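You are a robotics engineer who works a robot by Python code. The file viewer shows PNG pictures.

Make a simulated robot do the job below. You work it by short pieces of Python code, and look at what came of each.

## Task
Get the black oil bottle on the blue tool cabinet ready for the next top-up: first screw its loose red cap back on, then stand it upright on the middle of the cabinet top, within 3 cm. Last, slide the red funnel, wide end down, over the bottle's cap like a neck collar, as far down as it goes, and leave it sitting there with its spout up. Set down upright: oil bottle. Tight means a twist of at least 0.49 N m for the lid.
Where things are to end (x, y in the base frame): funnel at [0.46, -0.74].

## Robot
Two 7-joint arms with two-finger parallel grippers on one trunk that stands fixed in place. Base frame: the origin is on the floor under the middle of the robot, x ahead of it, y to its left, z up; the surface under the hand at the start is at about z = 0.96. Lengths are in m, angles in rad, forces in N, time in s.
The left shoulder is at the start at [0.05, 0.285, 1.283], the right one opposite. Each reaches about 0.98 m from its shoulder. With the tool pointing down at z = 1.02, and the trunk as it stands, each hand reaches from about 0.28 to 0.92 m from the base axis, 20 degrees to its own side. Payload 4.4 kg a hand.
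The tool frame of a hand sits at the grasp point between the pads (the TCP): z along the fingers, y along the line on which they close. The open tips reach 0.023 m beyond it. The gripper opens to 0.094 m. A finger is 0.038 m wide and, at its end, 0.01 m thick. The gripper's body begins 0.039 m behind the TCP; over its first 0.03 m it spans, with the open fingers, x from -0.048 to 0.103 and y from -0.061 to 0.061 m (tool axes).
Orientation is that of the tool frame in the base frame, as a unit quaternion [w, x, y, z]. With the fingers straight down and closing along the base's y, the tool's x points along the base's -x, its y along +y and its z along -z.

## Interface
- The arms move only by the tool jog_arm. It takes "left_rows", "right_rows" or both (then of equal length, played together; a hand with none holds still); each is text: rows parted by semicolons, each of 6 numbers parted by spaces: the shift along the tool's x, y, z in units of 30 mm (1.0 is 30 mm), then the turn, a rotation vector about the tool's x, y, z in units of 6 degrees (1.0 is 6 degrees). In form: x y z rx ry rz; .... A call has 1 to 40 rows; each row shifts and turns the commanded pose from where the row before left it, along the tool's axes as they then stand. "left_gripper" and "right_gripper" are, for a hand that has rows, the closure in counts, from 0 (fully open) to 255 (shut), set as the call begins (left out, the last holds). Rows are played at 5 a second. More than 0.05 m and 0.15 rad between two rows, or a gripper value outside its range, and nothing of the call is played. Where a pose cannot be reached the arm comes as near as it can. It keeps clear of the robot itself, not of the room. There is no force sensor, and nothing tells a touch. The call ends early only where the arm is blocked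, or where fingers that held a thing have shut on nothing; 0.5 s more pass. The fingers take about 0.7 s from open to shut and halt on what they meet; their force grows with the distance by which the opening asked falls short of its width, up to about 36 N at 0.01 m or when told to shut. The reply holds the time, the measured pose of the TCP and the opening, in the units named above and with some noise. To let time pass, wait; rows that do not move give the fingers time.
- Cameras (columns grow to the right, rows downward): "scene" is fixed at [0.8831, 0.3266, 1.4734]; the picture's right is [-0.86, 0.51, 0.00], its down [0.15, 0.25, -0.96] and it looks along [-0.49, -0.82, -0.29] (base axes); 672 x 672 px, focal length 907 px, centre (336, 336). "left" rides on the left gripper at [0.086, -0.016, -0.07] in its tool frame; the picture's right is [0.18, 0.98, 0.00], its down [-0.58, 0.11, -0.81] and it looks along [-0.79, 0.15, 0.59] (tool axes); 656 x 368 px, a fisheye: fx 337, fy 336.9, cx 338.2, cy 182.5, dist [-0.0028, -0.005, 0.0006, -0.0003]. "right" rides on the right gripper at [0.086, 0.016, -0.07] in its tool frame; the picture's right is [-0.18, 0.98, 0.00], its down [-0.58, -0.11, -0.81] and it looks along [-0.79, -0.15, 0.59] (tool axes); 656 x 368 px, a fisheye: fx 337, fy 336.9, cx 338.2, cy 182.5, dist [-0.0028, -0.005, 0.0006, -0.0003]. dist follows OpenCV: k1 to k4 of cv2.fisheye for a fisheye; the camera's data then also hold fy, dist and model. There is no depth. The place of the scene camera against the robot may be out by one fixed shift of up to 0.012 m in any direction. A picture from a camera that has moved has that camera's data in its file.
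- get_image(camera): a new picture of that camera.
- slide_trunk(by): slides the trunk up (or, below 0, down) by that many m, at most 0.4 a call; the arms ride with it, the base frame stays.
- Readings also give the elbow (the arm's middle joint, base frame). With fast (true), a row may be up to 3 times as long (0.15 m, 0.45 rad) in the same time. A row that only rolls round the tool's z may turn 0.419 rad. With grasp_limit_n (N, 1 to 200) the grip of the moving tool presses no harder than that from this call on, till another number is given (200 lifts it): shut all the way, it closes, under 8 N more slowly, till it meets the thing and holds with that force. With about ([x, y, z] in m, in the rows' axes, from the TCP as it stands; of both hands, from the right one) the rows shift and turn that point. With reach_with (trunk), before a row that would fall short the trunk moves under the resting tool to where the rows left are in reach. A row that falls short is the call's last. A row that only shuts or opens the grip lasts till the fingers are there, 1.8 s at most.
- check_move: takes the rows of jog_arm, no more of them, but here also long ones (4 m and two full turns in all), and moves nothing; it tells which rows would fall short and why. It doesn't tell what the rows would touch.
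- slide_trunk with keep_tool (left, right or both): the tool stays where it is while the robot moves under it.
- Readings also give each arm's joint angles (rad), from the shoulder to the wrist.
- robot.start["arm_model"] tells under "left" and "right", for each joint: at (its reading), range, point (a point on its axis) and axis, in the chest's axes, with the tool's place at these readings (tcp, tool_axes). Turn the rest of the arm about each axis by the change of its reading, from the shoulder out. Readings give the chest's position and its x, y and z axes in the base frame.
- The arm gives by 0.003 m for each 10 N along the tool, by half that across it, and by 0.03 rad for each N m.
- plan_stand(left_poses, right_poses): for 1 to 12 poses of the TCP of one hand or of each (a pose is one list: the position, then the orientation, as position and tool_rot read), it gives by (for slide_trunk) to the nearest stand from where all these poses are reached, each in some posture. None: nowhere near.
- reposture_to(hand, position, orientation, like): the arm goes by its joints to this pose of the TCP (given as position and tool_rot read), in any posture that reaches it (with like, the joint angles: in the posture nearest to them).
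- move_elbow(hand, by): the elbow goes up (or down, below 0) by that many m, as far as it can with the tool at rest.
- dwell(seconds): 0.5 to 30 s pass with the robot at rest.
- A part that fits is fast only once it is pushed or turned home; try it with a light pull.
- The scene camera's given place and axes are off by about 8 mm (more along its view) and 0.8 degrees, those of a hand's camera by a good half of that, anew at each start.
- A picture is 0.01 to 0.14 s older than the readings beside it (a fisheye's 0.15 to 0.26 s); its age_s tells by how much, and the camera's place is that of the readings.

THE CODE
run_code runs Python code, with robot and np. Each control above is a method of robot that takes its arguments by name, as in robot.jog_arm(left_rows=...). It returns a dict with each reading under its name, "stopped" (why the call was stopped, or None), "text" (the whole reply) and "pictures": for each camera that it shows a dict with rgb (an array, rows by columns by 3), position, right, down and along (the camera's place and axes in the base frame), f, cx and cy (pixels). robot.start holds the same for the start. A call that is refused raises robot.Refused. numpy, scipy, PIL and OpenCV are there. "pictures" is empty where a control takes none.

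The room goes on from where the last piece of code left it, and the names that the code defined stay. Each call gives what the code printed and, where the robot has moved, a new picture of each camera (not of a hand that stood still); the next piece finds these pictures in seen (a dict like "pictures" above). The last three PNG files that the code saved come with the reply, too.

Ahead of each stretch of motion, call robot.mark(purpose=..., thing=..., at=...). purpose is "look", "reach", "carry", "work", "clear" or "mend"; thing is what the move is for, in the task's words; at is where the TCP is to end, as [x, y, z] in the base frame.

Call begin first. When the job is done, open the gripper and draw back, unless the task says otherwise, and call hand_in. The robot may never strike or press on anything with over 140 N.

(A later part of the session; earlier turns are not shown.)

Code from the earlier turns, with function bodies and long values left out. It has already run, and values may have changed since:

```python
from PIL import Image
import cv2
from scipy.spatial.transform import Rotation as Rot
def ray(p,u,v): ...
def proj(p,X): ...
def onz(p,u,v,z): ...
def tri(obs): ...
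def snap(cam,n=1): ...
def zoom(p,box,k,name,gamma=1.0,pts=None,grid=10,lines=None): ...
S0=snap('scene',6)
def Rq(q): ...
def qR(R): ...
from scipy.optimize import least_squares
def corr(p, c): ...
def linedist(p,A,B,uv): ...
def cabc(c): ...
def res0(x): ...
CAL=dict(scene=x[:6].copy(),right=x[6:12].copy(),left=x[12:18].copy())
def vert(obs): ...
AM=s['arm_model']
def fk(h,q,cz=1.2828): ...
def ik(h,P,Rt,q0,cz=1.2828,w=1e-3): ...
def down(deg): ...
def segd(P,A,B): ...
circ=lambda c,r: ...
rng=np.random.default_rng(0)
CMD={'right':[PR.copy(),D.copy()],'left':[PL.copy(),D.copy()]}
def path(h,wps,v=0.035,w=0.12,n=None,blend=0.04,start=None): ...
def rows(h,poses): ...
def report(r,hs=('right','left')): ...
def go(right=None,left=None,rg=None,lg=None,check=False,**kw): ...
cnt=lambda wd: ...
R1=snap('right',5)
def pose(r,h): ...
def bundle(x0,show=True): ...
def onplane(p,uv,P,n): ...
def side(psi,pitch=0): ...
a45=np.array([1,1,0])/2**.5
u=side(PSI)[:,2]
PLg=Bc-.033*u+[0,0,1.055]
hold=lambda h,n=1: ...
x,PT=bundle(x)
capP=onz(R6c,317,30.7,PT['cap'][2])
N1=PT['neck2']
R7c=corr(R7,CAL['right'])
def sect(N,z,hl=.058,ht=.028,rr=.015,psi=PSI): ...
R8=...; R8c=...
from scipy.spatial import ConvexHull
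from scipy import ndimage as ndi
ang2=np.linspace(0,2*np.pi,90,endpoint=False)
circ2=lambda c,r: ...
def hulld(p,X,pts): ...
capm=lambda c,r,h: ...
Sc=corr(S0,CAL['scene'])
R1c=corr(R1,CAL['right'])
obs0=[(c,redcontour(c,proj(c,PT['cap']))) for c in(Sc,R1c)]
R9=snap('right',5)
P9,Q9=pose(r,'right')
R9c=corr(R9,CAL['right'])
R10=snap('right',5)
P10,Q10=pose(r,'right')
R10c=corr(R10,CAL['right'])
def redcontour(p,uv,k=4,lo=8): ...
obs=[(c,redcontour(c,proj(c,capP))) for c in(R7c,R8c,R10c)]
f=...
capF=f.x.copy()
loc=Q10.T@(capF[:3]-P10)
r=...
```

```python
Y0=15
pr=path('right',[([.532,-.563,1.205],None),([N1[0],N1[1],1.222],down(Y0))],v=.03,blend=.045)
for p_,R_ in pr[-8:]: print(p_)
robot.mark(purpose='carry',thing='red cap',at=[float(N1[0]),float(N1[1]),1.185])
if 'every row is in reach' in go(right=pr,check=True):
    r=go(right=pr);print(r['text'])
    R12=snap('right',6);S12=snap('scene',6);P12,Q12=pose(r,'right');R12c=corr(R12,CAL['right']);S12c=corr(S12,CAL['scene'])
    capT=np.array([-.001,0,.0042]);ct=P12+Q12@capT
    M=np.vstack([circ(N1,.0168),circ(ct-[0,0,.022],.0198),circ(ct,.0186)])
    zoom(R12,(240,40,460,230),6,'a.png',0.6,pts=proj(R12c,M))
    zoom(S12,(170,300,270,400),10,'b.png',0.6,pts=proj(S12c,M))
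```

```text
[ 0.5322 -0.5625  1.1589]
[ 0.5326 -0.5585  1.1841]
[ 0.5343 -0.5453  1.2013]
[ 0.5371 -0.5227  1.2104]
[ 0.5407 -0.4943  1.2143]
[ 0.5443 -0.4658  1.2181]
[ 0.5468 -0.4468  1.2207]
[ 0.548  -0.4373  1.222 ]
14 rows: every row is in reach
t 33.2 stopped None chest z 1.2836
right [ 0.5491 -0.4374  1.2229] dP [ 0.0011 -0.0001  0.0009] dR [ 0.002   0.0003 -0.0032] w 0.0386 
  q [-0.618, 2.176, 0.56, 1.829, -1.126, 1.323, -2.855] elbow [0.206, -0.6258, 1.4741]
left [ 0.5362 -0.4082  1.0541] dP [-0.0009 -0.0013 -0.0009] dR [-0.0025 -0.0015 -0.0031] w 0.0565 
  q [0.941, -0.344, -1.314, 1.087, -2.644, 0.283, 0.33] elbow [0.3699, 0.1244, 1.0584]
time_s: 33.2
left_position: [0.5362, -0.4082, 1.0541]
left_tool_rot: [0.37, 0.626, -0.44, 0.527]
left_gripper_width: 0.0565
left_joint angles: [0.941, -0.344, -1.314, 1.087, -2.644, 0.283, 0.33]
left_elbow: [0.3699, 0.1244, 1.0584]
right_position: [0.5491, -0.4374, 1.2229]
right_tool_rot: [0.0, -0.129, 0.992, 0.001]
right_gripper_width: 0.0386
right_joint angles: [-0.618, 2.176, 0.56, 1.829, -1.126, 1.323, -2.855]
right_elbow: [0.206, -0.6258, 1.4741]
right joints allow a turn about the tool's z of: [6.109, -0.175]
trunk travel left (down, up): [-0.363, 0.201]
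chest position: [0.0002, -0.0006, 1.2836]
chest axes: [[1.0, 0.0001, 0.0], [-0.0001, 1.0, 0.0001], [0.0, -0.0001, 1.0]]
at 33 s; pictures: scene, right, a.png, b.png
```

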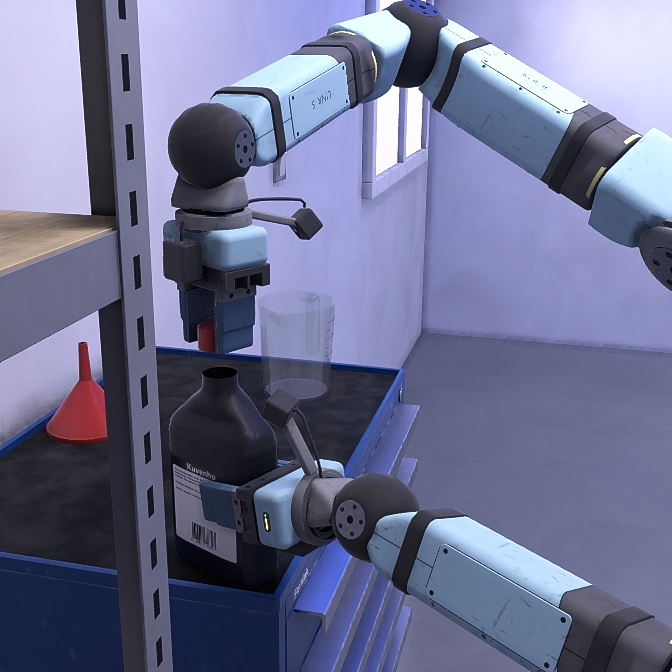

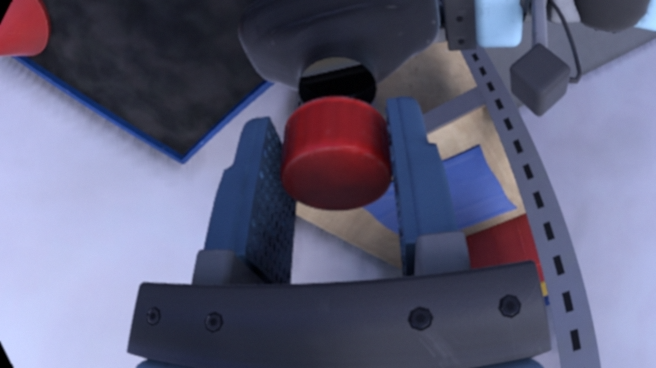

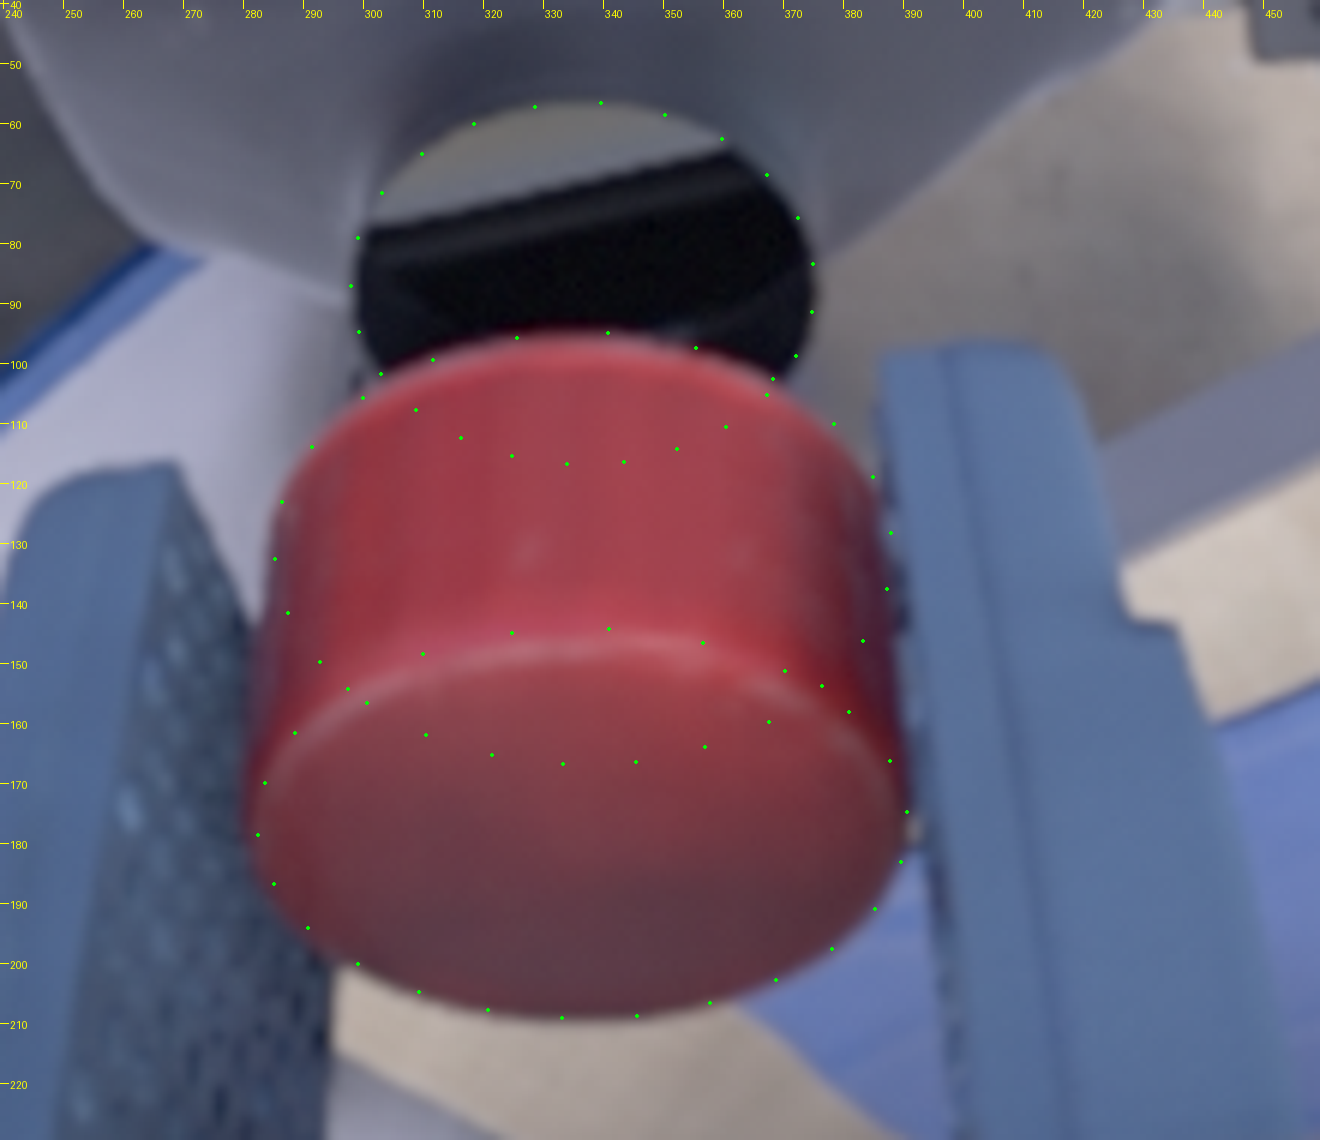

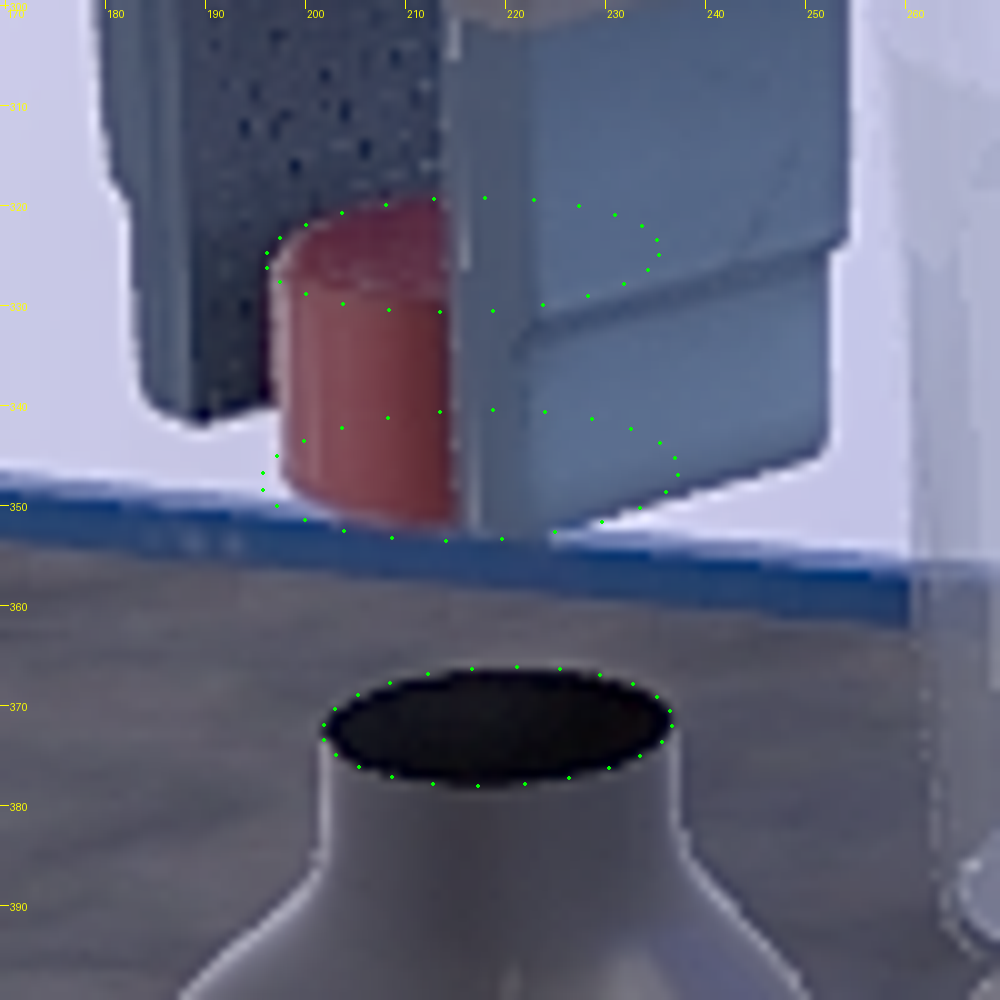

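```python
AX=np.array([.5474,-.4373,0])
r=go(right=path('right',[(AX+[0,0,1.197],None)],v=.012))
e=np.array(r['right_position'])-N1;print('off axis',e[:2])
if np.linalg.norm(e[:2])<.002:
    AX[:2]-=.7*e[:2]
    r=go(right=path('right',[(AX+[0,0,1.195],None),(AX+[0,0,1.183],None)],v=.004,blend=.001))
R13=snap('right',4);S13=snap('scene',4);P13,Q13=pose(r,'right')
zoom(R13,(240,40,460,230),4,'a.png',0.6)
zoom(S13,(170,320,270,420),8,'b.png',0.6,pts=proj(S12c,circ(N1,.0168)))
```

```text
t 34.4 stopped None chest z 1.2836
right [ 0.5483 -0.4366  1.1988] dP [0.0009 0.0007 0.0018] dR [-0.0003  0.002  -0.0032] w 0.0386 
  q [-0.648, 2.171, 0.545, 1.845, -1.154, 1.278, -2.845] elbow [0.2119, -0.625, 1.4695]
left [ 0.5362 -0.4082  1.0541] dP [-0.0009 -0.0013 -0.0009] dR [-0.0016 -0.0005  0.    ] w 0.0565 
  q [0.941, -0.344, -1.314, 1.087, -2.644, 0.283, 0.33] elbow [0.364, 0.1253, 1.0574]
off axis [0.0003 0.0007]
t 35.8 stopped None chest z 1.2841
right [ 0.5481 -0.4372  1.1927] dP [0.0009 0.0006 0.0097] dR [-0.0017 -0.0022 -0.0032] w 0.0386 
  q [-0.658, 2.171, 0.541, 1.847, -1.162, 1.262, -2.843] elbow [0.2136, -0.6275, 1.4682]
left [ 0.5358 -0.4083  1.0541] dP [-0.0013 -0.0014 -0.0009] dR [-0.0025 -0.0015 -0.0031] w 0.0565 
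  q [0.941, -0.346, -1.316, 1.082, -2.642, 0.279, 0.33] elbow [0.3666, 0.1258, 1.0589]
at 36 s; pictures: scene, right, a.png, b.png
```

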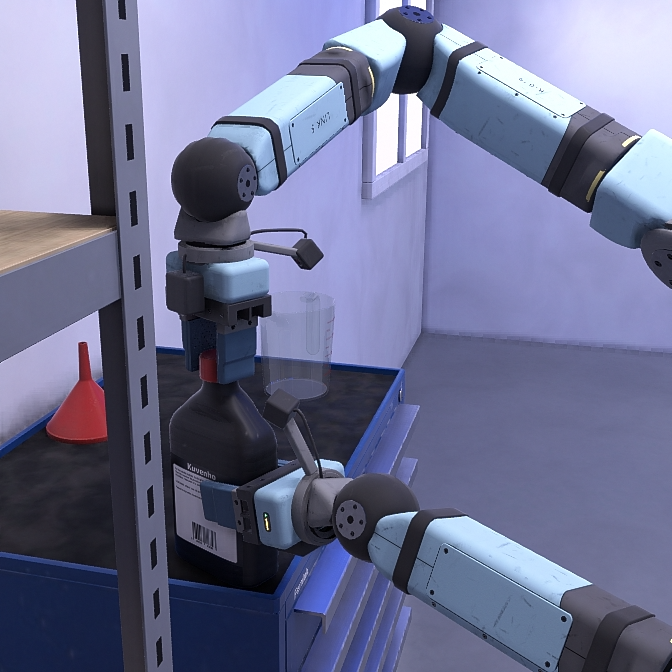

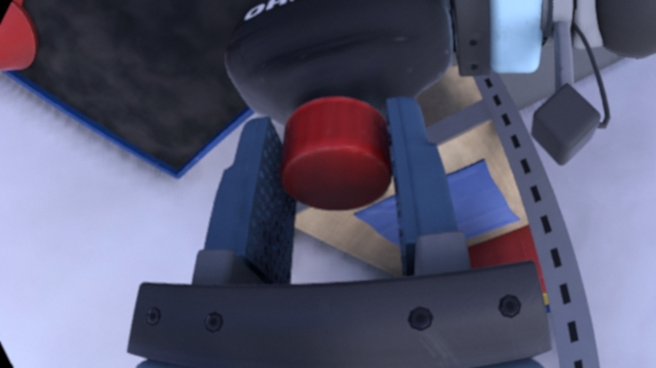

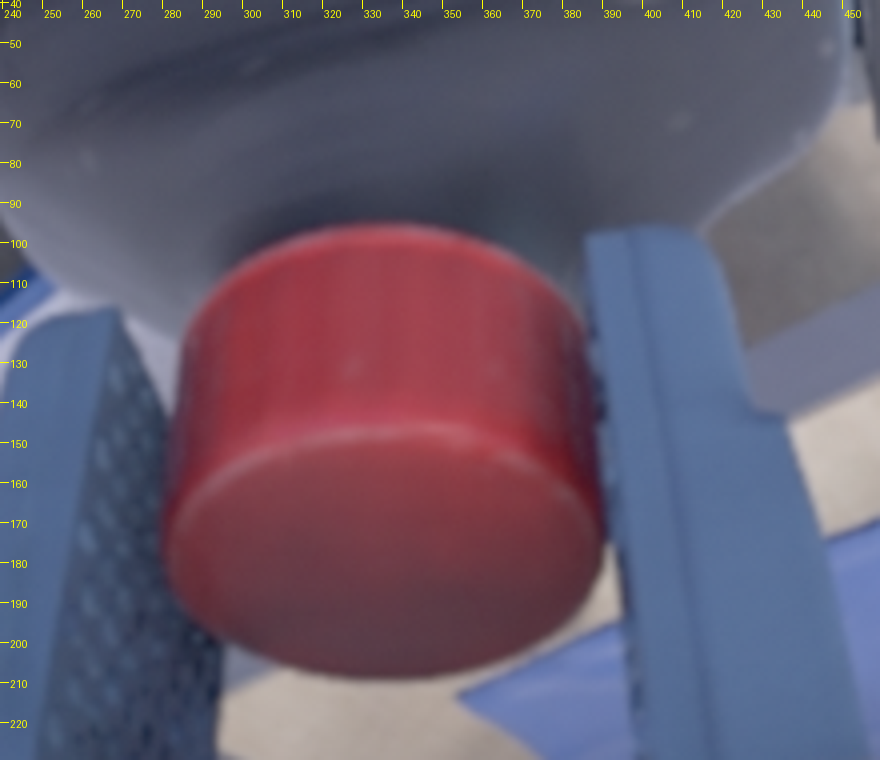

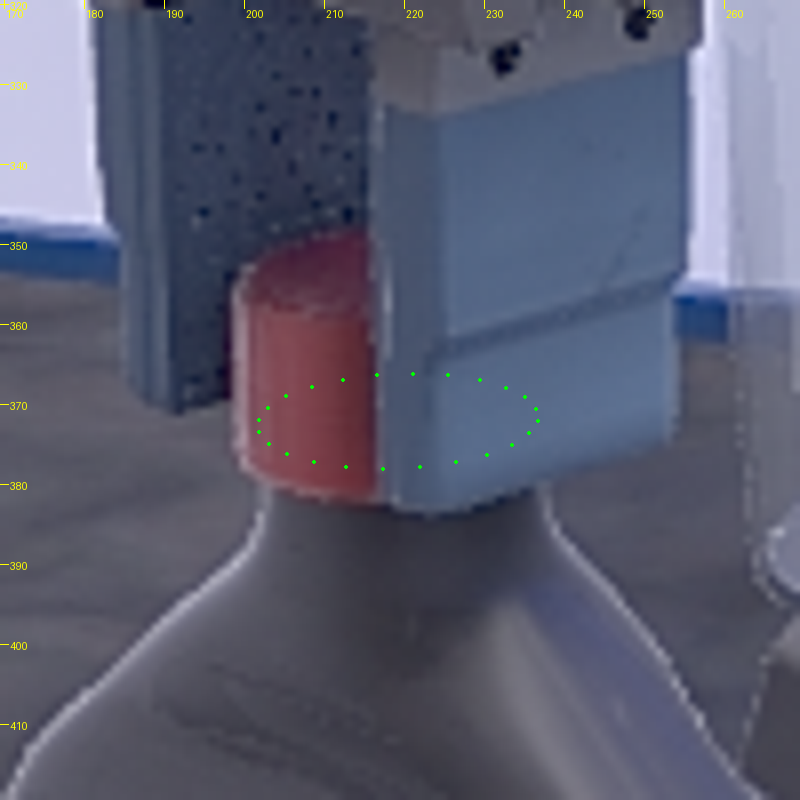

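```python
robot.mark(purpose='work',thing='red cap',at=[float(N1[0]),float(N1[1]),1.188])
YAW=Y0;TURNED=0
def screw(deg,z=None,step=12,**kw):
    global YAW,TURNED
    ps=[];P=CMD['right'][0].copy();d0=0
    if z is not None:
        P[2]=z;d0=np.sign(deg)*min(5,abs(deg));ps.append((P.copy(),down(YAW-d0)))
    n=int(np.ceil(abs(deg-d0)/step))
    ps+=[(P.copy(),down(YAW-d0-(deg-d0)*(i+1)/n)) for i in range(n)]
    txt,new=rows('right',ps);rr=txt.split('; ')
    for i in range(0 if z is None else 1,len(rr)): rr[i]='0 0 0 0 0 '+rr[i].split()[5]
    r=robot.jog_arm(right_rows='; '.join(rr),**kw);CMD['right']=new;YAW-=deg;report(r)
    if r['stopped']: print(r['text'])
    return r
r=screw(180,z=1.187);TURNED+=180
S14=snap('scene',4);R14=snap('right',4)
zoom(R14,(240,40,460,230),4,'a.png',0.6)
zoom(S14,(170,320,270,420),8,'b.png',0.6,pts=proj(S12c,circ(N1,.0168)))
```

```text
t 39.5 stopped None chest z 1.2831
right [ 0.5482 -0.4366  1.1906] dP [0.001  0.0012 0.0036] dR [-0.0003  0.002   0.003 ] w 0.0386 
  q [-0.545, 2.33, 0.311, 1.848, -0.997, 1.101, 0.201] elbow [0.2164, -0.5822, 1.5229]
left [ 0.5359 -0.4079  1.0541] dP [-0.0012 -0.001  -0.0009] dR [-0.0028  0.0003 -0.001 ] w 0.0565 
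  q [0.939, -0.344, -1.314, 1.086, -2.642, 0.283, 0.33] elbow [0.3689, 0.1238, 1.0611]
at 39 s; pictures: scene, right, a.png, b.png
```

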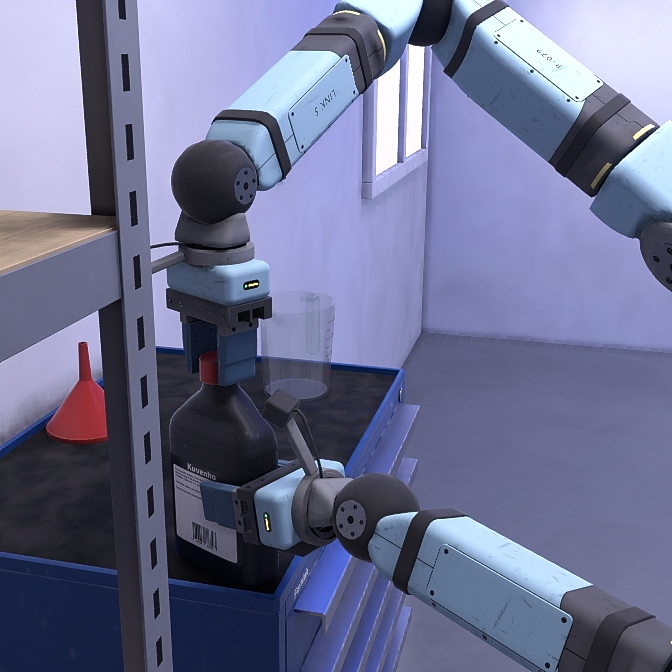

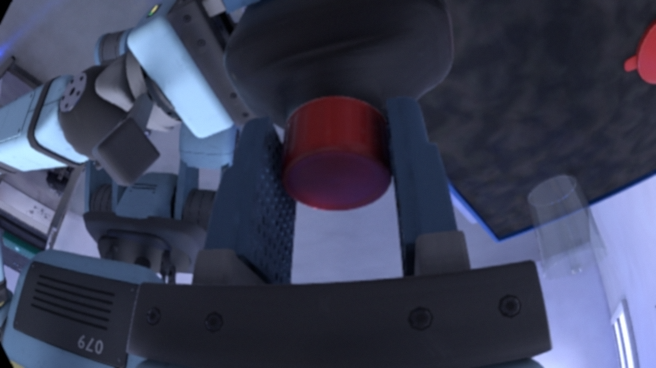

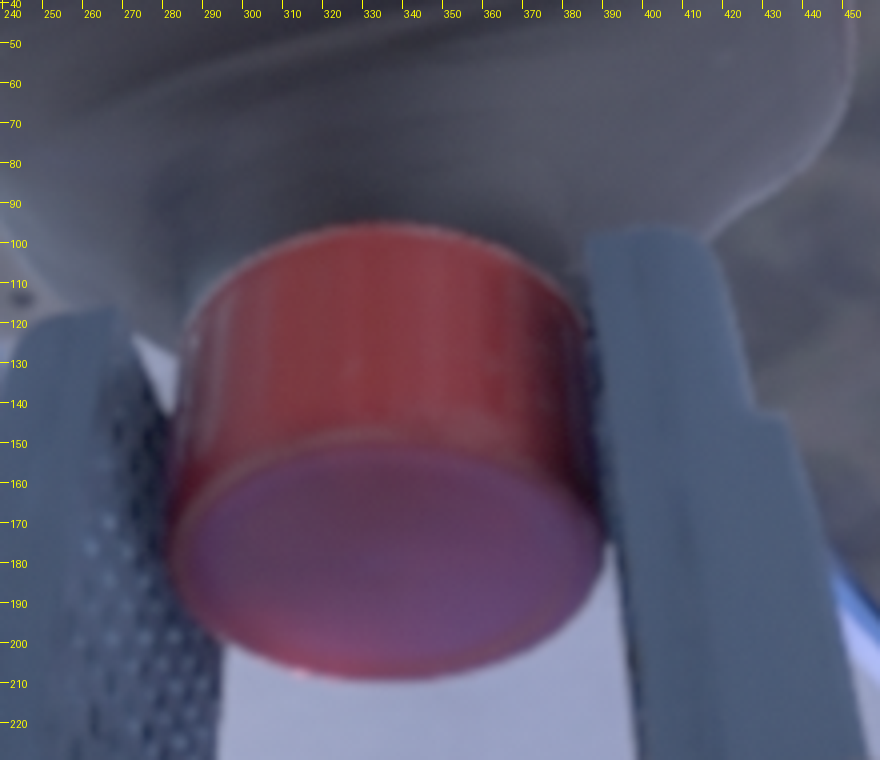

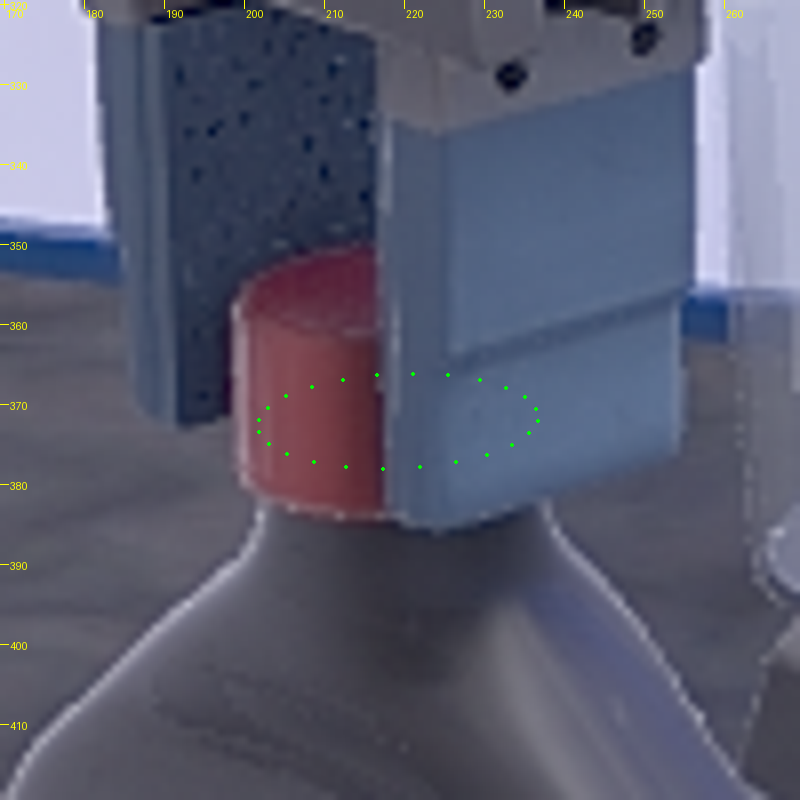

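```python
lag=lambda r:Rot.from_matrix(Rq(r['right_tool_rot'])@CMD['right'][1].T).as_rotvec()[2]
r=screw(100,z=1.186);TURNED+=100
Ra=snap('right',4)
if lag(r)<.02:
    r=screw(45);TURNED+=45
print(TURNED,lag(r));print(r['text'])
S15=snap('scene',4);R15=snap('right',4)
zoom(Ra,(240,40,460,230),4,'c.png',0.6)
zoom(R15,(240,40,460,230),4,'a.png',0.6)
zoom(S15,(170,320,270,420),8,'b.png',0.6,pts=proj(S12c,circ(N1,.0168)))
```

```text
t 41.7 stopped None chest z 1.2834
right [ 0.5476 -0.4377  1.1907] dP [0.0004 0.0001 0.0047] dR [-0.0029  0.0027  0.04  ] w 0.0386 
  q [-0.545, 2.33, 0.309, 1.852, -1.0, 1.1, 1.915] elbow [0.2164, -0.5822, 1.5229]
left [ 0.5369 -0.4068  1.0542] dP [-0.0002  0.0001 -0.0008] dR [-0.0006  0.0025 -0.0324] w 0.0565 
  q [0.984, -0.332, -1.365, 1.082, -2.566, 0.246, 0.325] elbow [0.3796, 0.1312, 1.0685]
280 0.040043511536447106
time_s: 41.7
left_position: [0.5369, -0.4068, 1.0542]
left_tool_rot: [0.378, 0.621, -0.449, 0.52]
left_gripper_width: 0.0565
left_joint angles: [0.984, -0.332, -1.365, 1.082, -2.566, 0.246, 0.325]
left_elbow: [0.3796, 0.1312, 1.0685]
right_position: [0.5476, -0.4377, 1.1907]
right_tool_rot: [0.002, 0.751, -0.661, 0.0]
right_gripper_width: 0.0386
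right_joint angles: [-0.545, 2.33, 0.309, 1.852, -1.0, 1.1, 1.915]
right_elbow: [0.2164, -0.5822, 1.5229]
right joints allow a turn about the tool's z of: [1.222, -5.061]
trunk travel left (down, up): [-0.363, 0.201]
chest position: [-0.0003, -0.0, 1.2834]
chest axes: [[1.0, 0.0, 0.0004], [0.0, 1.0, -0.0002], [-0.0004, 0.0002, 1.0]]
at 42 s; pictures: scene, right, c.png, a.png, b.png
```

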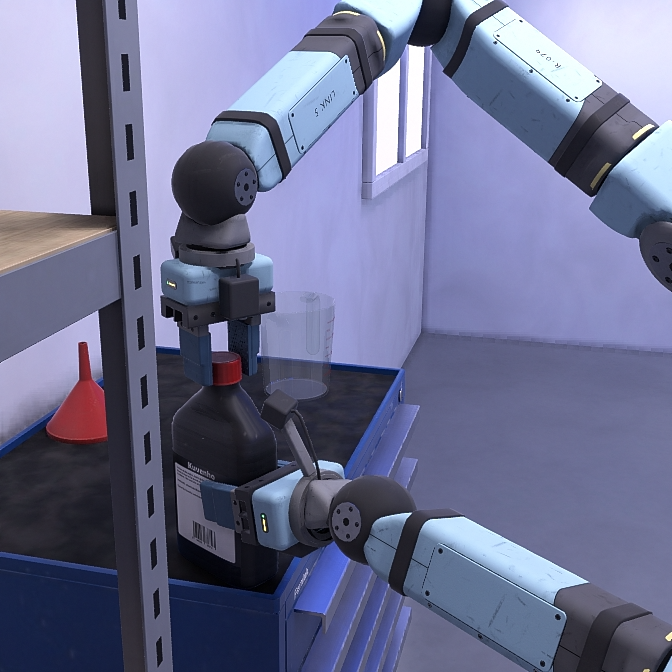

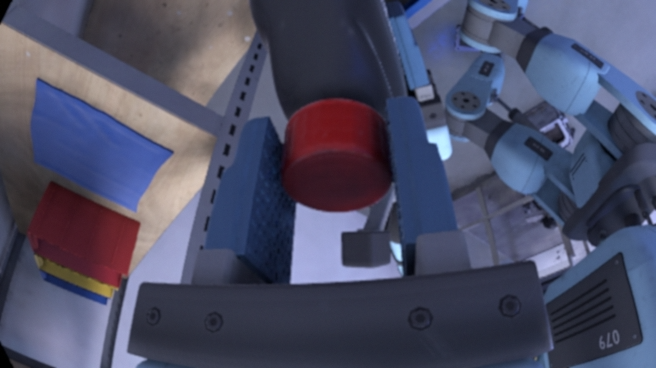

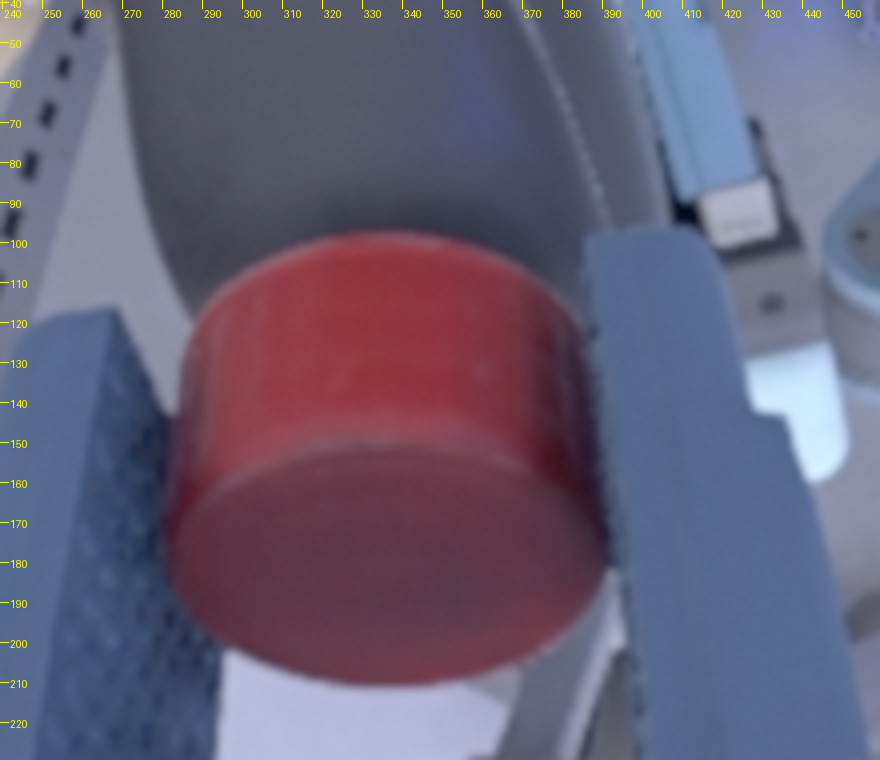

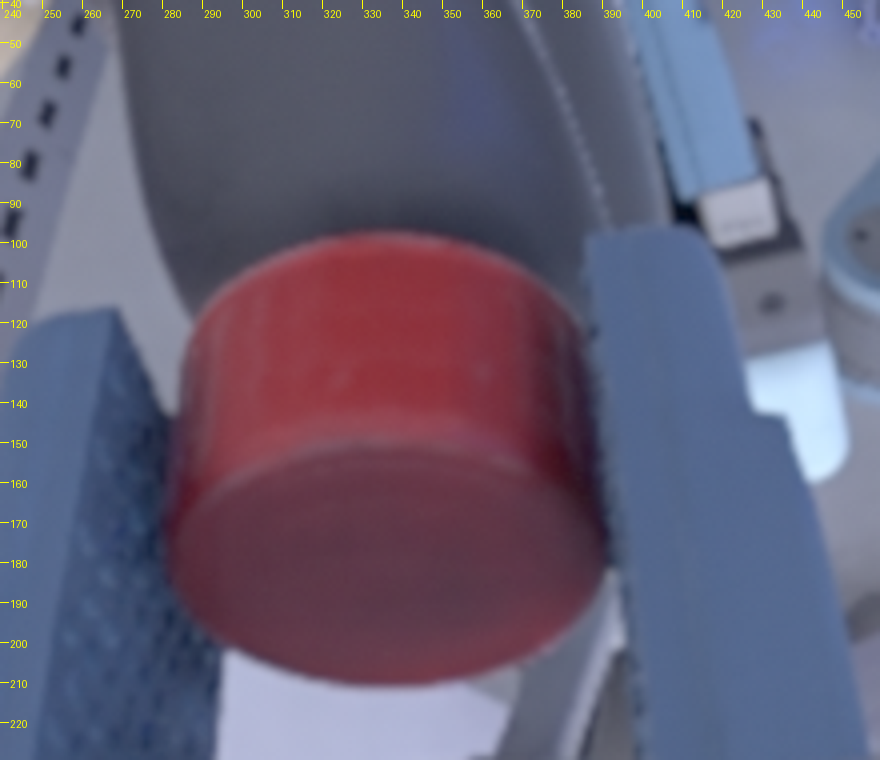

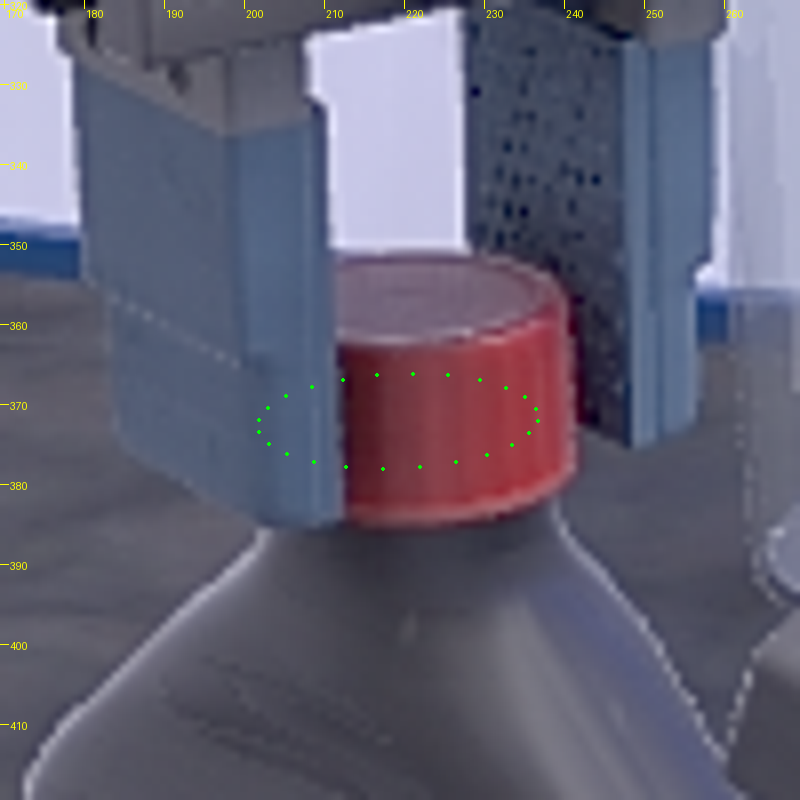

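```python
back=PLg-.13*u+[0,0,.025]
robot.mark(purpose='clear',thing='oil bottle',at=list(map(float,back)))
pl=hold('left',3)+path('left',[(back,None)],v=.028)
pr=[(AX+[0,0,1.190],CMD['right'][1])]*len(pl)
if 'every row is in reach' in go(left=pl,right=pr,check=True):
    r=go(left=pl,right=pr,lg=0)
    R16=snap('right',3)
    robot.mark(purpose='carry',thing='oil bottle',at=[.46,-.738,1.19])
    r=go(right=path('right',[(AX+[0,-.003,1.211],None)],v=.01))
    R17=snap('right',3);S17=snap('scene',3)
    Image.fromarray(np.hstack([(R16['rgb'][:260,220:460]/255)**.6*255,(R17['rgb'][:260,220:460]/255)**.6*255]).astype(np.uint8)).resize((1440,780),Image.BICUBIC).save('a.png')
    zoom(S17,(130,300,330,620),3,'b.png',0.6,grid=20)
```

```text
10 rows: every row is in reach
t 44.3 stopped None chest z 1.2834
right [ 0.5481 -0.4381  1.1889] dP [ 0.0009 -0.0003 -0.0011] dR [ 0.     0.    -0.001] w 0.0385 
  q [-0.539, 2.334, 0.304, 1.85, -0.993, 1.096, 1.948] elbow [0.217, -0.5847, 1.5244]
left [ 0.4912 -0.2851  1.0796] dP [-0.      0.0001 -0.0004] dR [-0.0029  0.002   0.0034] w 0.094 
  q [0.81, -0.058, -1.232, 1.611, -2.733, 0.518, 0.361] elbow [0.355, 0.2408, 0.9993]
t 45.6 stopped None chest z 1.2834
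right [ 0.5472 -0.4415  1.213 ] dP [ 0.     -0.0007  0.002 ] dR [-0.0001  0.0028 -0.001 ] w 0.0385 
  q [-0.503, 2.335, 0.305, 1.836, -0.969, 1.141, 1.929] elbow [0.2096, -0.5847, 1.5329]
left [ 0.4909 -0.2864  1.081 ] dP [-0.0003 -0.0012  0.001 ] dR [-0.0029  0.002   0.0034] w 0.094 
  q [0.81, -0.059, -1.232, 1.611, -2.733, 0.518, 0.361] elbow [0.3577, 0.2423, 1.0005]
at 46 s; pictures: scene, right, left, a.png, b.png
```

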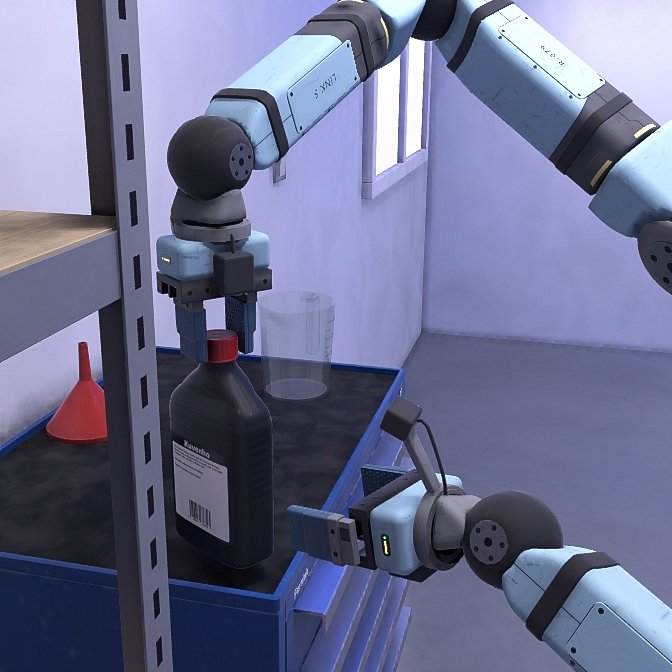

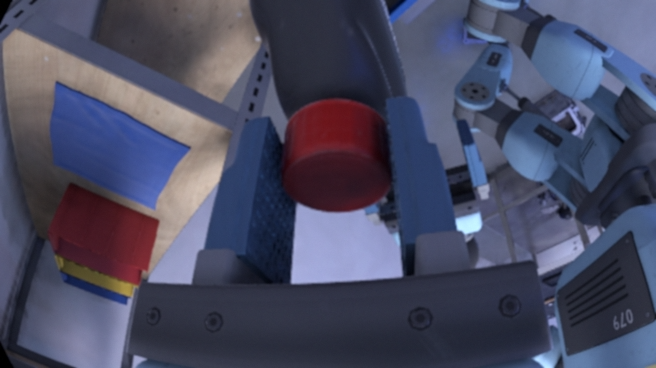

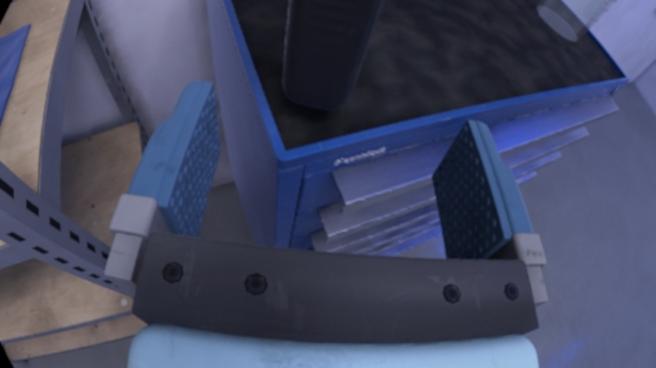

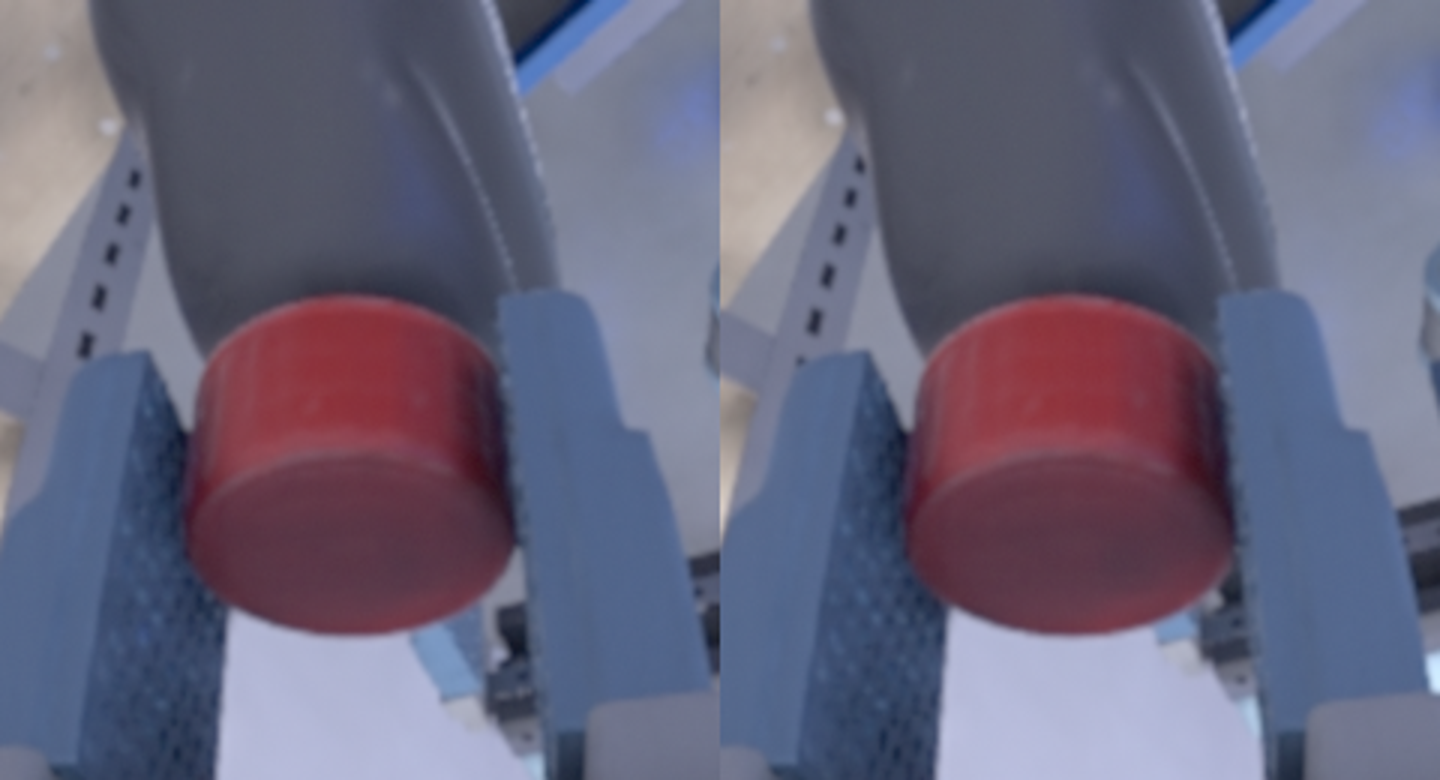

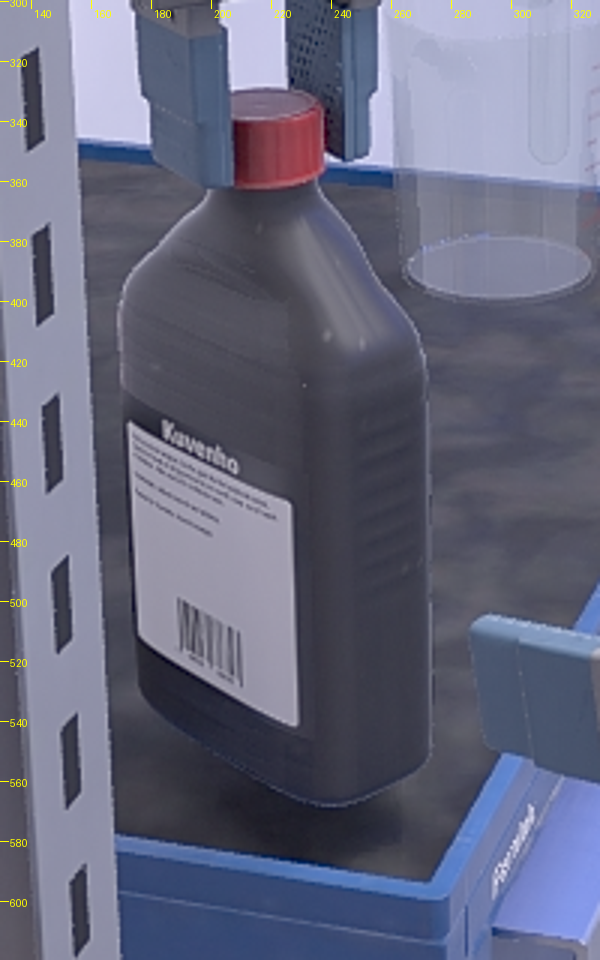

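```python
MID=np.array([.46,-.738,0])
p0=CMD['right'][0]
pr=path('right',[(p0+.2*(MID+[0,0,1.211]-p0),down(YAW+12)),(MID+[0,0,1.203],down(-138))],v=.022,w=.12)
robot.mark(purpose='carry',thing='oil bottle',at=[.46,-.738,1.189])
if 'every row is in reach' in go(right=pr,check=True):
    r=go(right=pr)
    R18=snap('right',3);S18=snap('scene',3);P18,Q18=pose(r,'right')
    Image.fromarray(np.hstack([(R17['rgb'][:260,220:460]/255)**.6*255,(R18['rgb'][:260,220:460]/255)**.6*255]).astype(np.uint8)).resize((1440,780),Image.BICUBIC).save('a.png')
    zoom(S18,(100,230,260,470),4,'b.png',0.6,grid=20)
    FP=np.array([.570,-.854,1.07]);CP=circ(MID+[0,0,1.187],.02)
    for cz in(1.283,1.35,1.40,1.45):
        q=np.array(r['right_joint angles'])
        for t in np.linspace(0,1,6): q,e=ik('right',(1-t)*(MID+[0,0,1.19+cz-1.283])+t*FP,down(-135),q,cz)
        pts=fk('right',q,cz)[2];print(cz,np.round(q,2),round(e,4),pts[3],'axis to cap',segd(CP,pts[4],pts[5]).min())
```

```text
22 rows: every row is in reach
t 51.3 stopped None chest z 1.2835
right [ 0.4596 -0.7385  1.2038] dP [-0.0004 -0.0005  0.0008] dR [ 0.0022 -0.0056 -0.0029] w 0.0385 
  q [0.171, 1.716, -0.127, 1.548, -1.428, 1.614, -0.77] elbow [0.0589, -0.7012, 1.3434]
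left [ 0.491  -0.2867  1.0806] dP [-0.0002 -0.0015  0.0006] dR [-0.0029  0.002   0.0034] w 0.094 
  q [0.81, -0.059, -1.232, 1.609, -2.733, 0.517, 0.361] elbow [0.3551, 0.2396, 0.9971]
1.283 [-1.14  2.07  0.44  0.79 -0.86  1.23 -1.31] 0.0 [ 0.2476 -0.6494  1.3533] axis to cap 0.09411825001539761
1.35 [-1.15  2.21  0.    0.85 -0.4   0.99 -1.45] 0.0156 [ 0.288  -0.6212  1.4341] axis to cap 0.11032170379747641
1.4 [ 0.84  1.01 -0.49  0.66 -2.13  1.53 -1.32] 0.0 [ 0.2359 -0.6345  1.2584] axis to cap 0.056035528171726794
1.45 [ 0.84  0.95 -0.51  0.54 -2.14  1.44 -1.37] 0.0 [ 0.2506 -0.6205  1.2952] axis to cap 0.06633216690616928
at 51 s; pictures: scene, right, a.png, b.png
```

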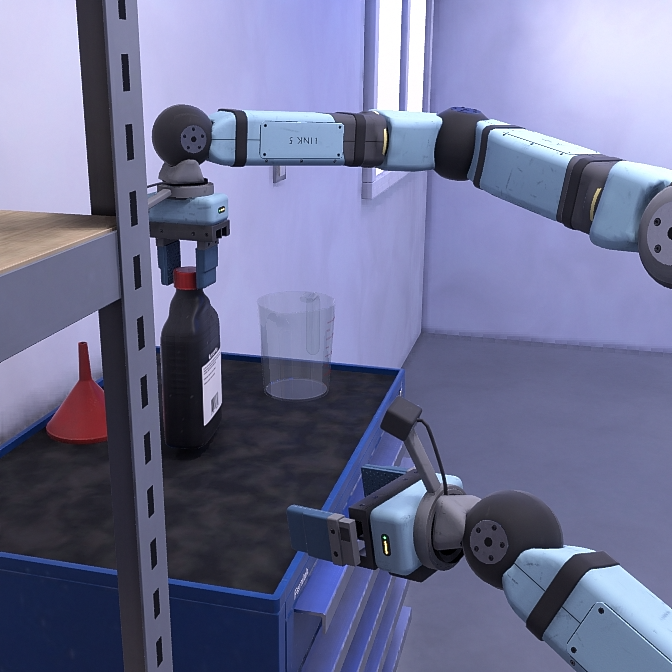

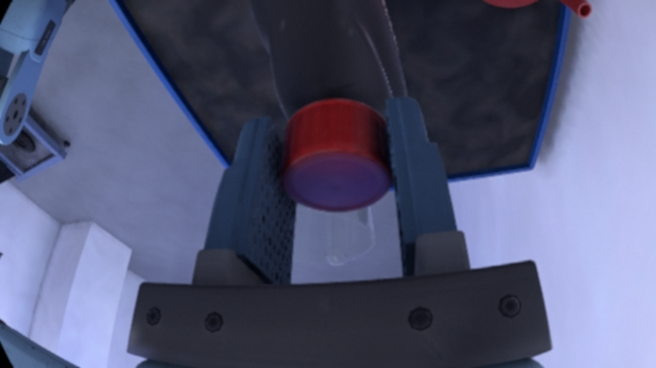

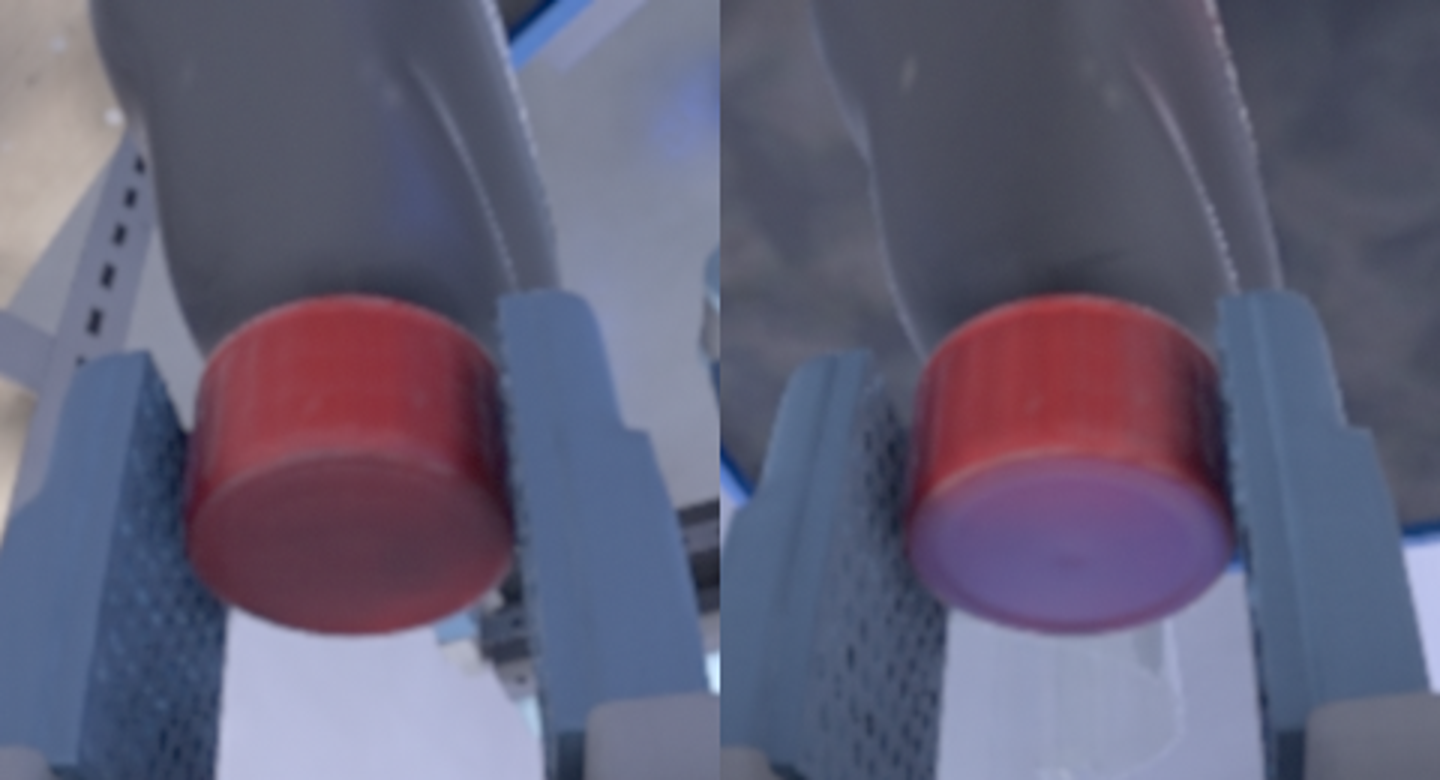

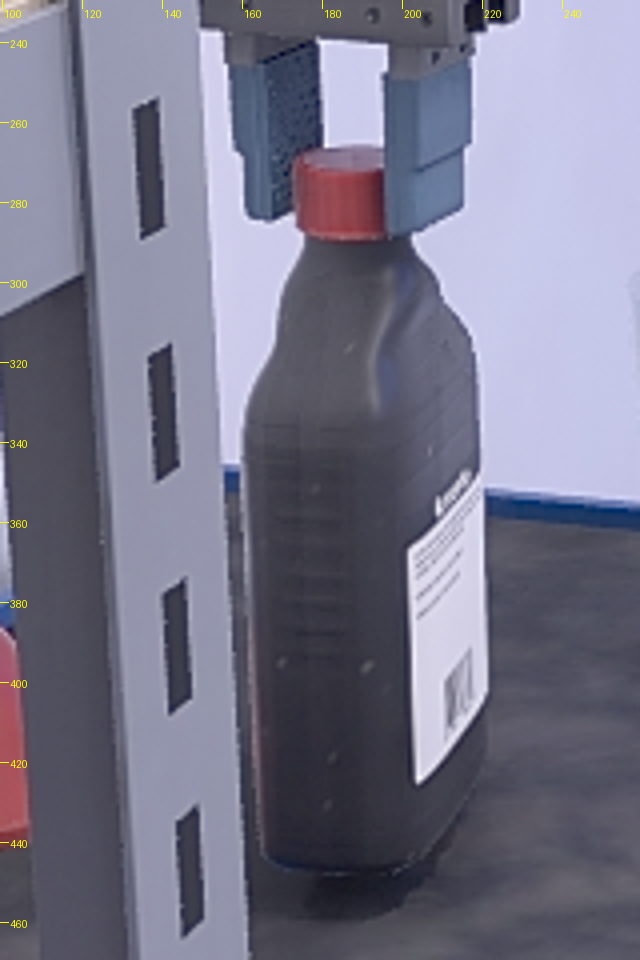

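```python
r=go(right=path('right',[(MID+[0,0,1.187],None)],v=.006))
def tilt(deg,yaw=-135): return Rot.from_rotvec(np.radians(deg)*np.cross([0,0,-1.],a45)).as_matrix()@down(yaw)
rgq=np.array(AM['right']['range'])
for td in(0,20,30):
    out=[]
    for k in range(25):
        q,e=ik('right',FP,tilt(td),rng.uniform([-1.1,1,-1.5,.8,-2,.8,-2],[1.2,2.3,.8,1.2,-.5,1.8,0]),1.283,w=3e-3)
        if e<1e-3:
            pts=fk('right',q)[2];out.append((round(pts[3][2],3),round(segd(CP,pts[4],pts[5]).min(),3)))
    print(td,tilt(td)[:,2],np.array(sorted(out)[::3]).tolist())
print(tri([(corr(S0,CAL['scene']),82.2,342.3),(corr(R18,CAL['right']),584.5,9.5),(R8c,58.7,334.2)]),PT['tip'])
zoom(R18,(470,0,620,80),6,'a.png',0.8,pts=proj(corr(R18,CAL['right']),[PT['tip']]))
```

```text
t 52.5 stopped None chest z 1.2832
right [ 0.4596 -0.7381  1.1917] dP [-0.0004 -0.0001  0.0047] dR [-0.0016 -0.007  -0.0047] w 0.0385 
  q [0.187, 1.709, -0.168, 1.553, -1.435, 1.587, -0.77] elbow [0.061, -0.7003, 1.3403]
left [ 0.4908 -0.2861  1.081 ] dP [-0.0004 -0.0009  0.001 ] dR [-0.0019  0.0012  0.0022] w 0.094 
  q [0.81, -0.059, -1.234, 1.609, -2.733, 0.517, 0.361] elbow [0.3551, 0.2396, 0.9971]
0 [ 0.  0. -1.] [[1.173, 0.033], [1.18, 0.037], [1.201, 0.046], [1.208, 0.049], [1.238, 0.061], [1.35, 0.093], [1.35, 0.093], [1.368, 0.097], [1.389, 0.102]]
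20 [ 0.2418  0.2418 -0.9397] [[1.145, 0.057], [1.18, 0.073], [1.2, 0.079], [1.222, 0.085], [1.225, 0.086], [1.341, 0.104], [1.341, 0.104], [1.343, 0.105], [1.362, 0.106]]
30 [ 0.3536  0.3536 -0.866 ] [[1.149, 0.079], [1.186, 0.092], [1.195, 0.095], [1.206, 0.097], [1.239, 0.103], [1.341, 0.11], [1.341, 0.11], [1.341, 0.11], [1.35, 0.11]]
(array([ 0.5699, -0.8565,  1.0849]), [0.0009, 0.0012, 0.0004]) [ 0.5701 -0.8534  1.0859]
at 52 s; pictures: scene, right, a.png
```

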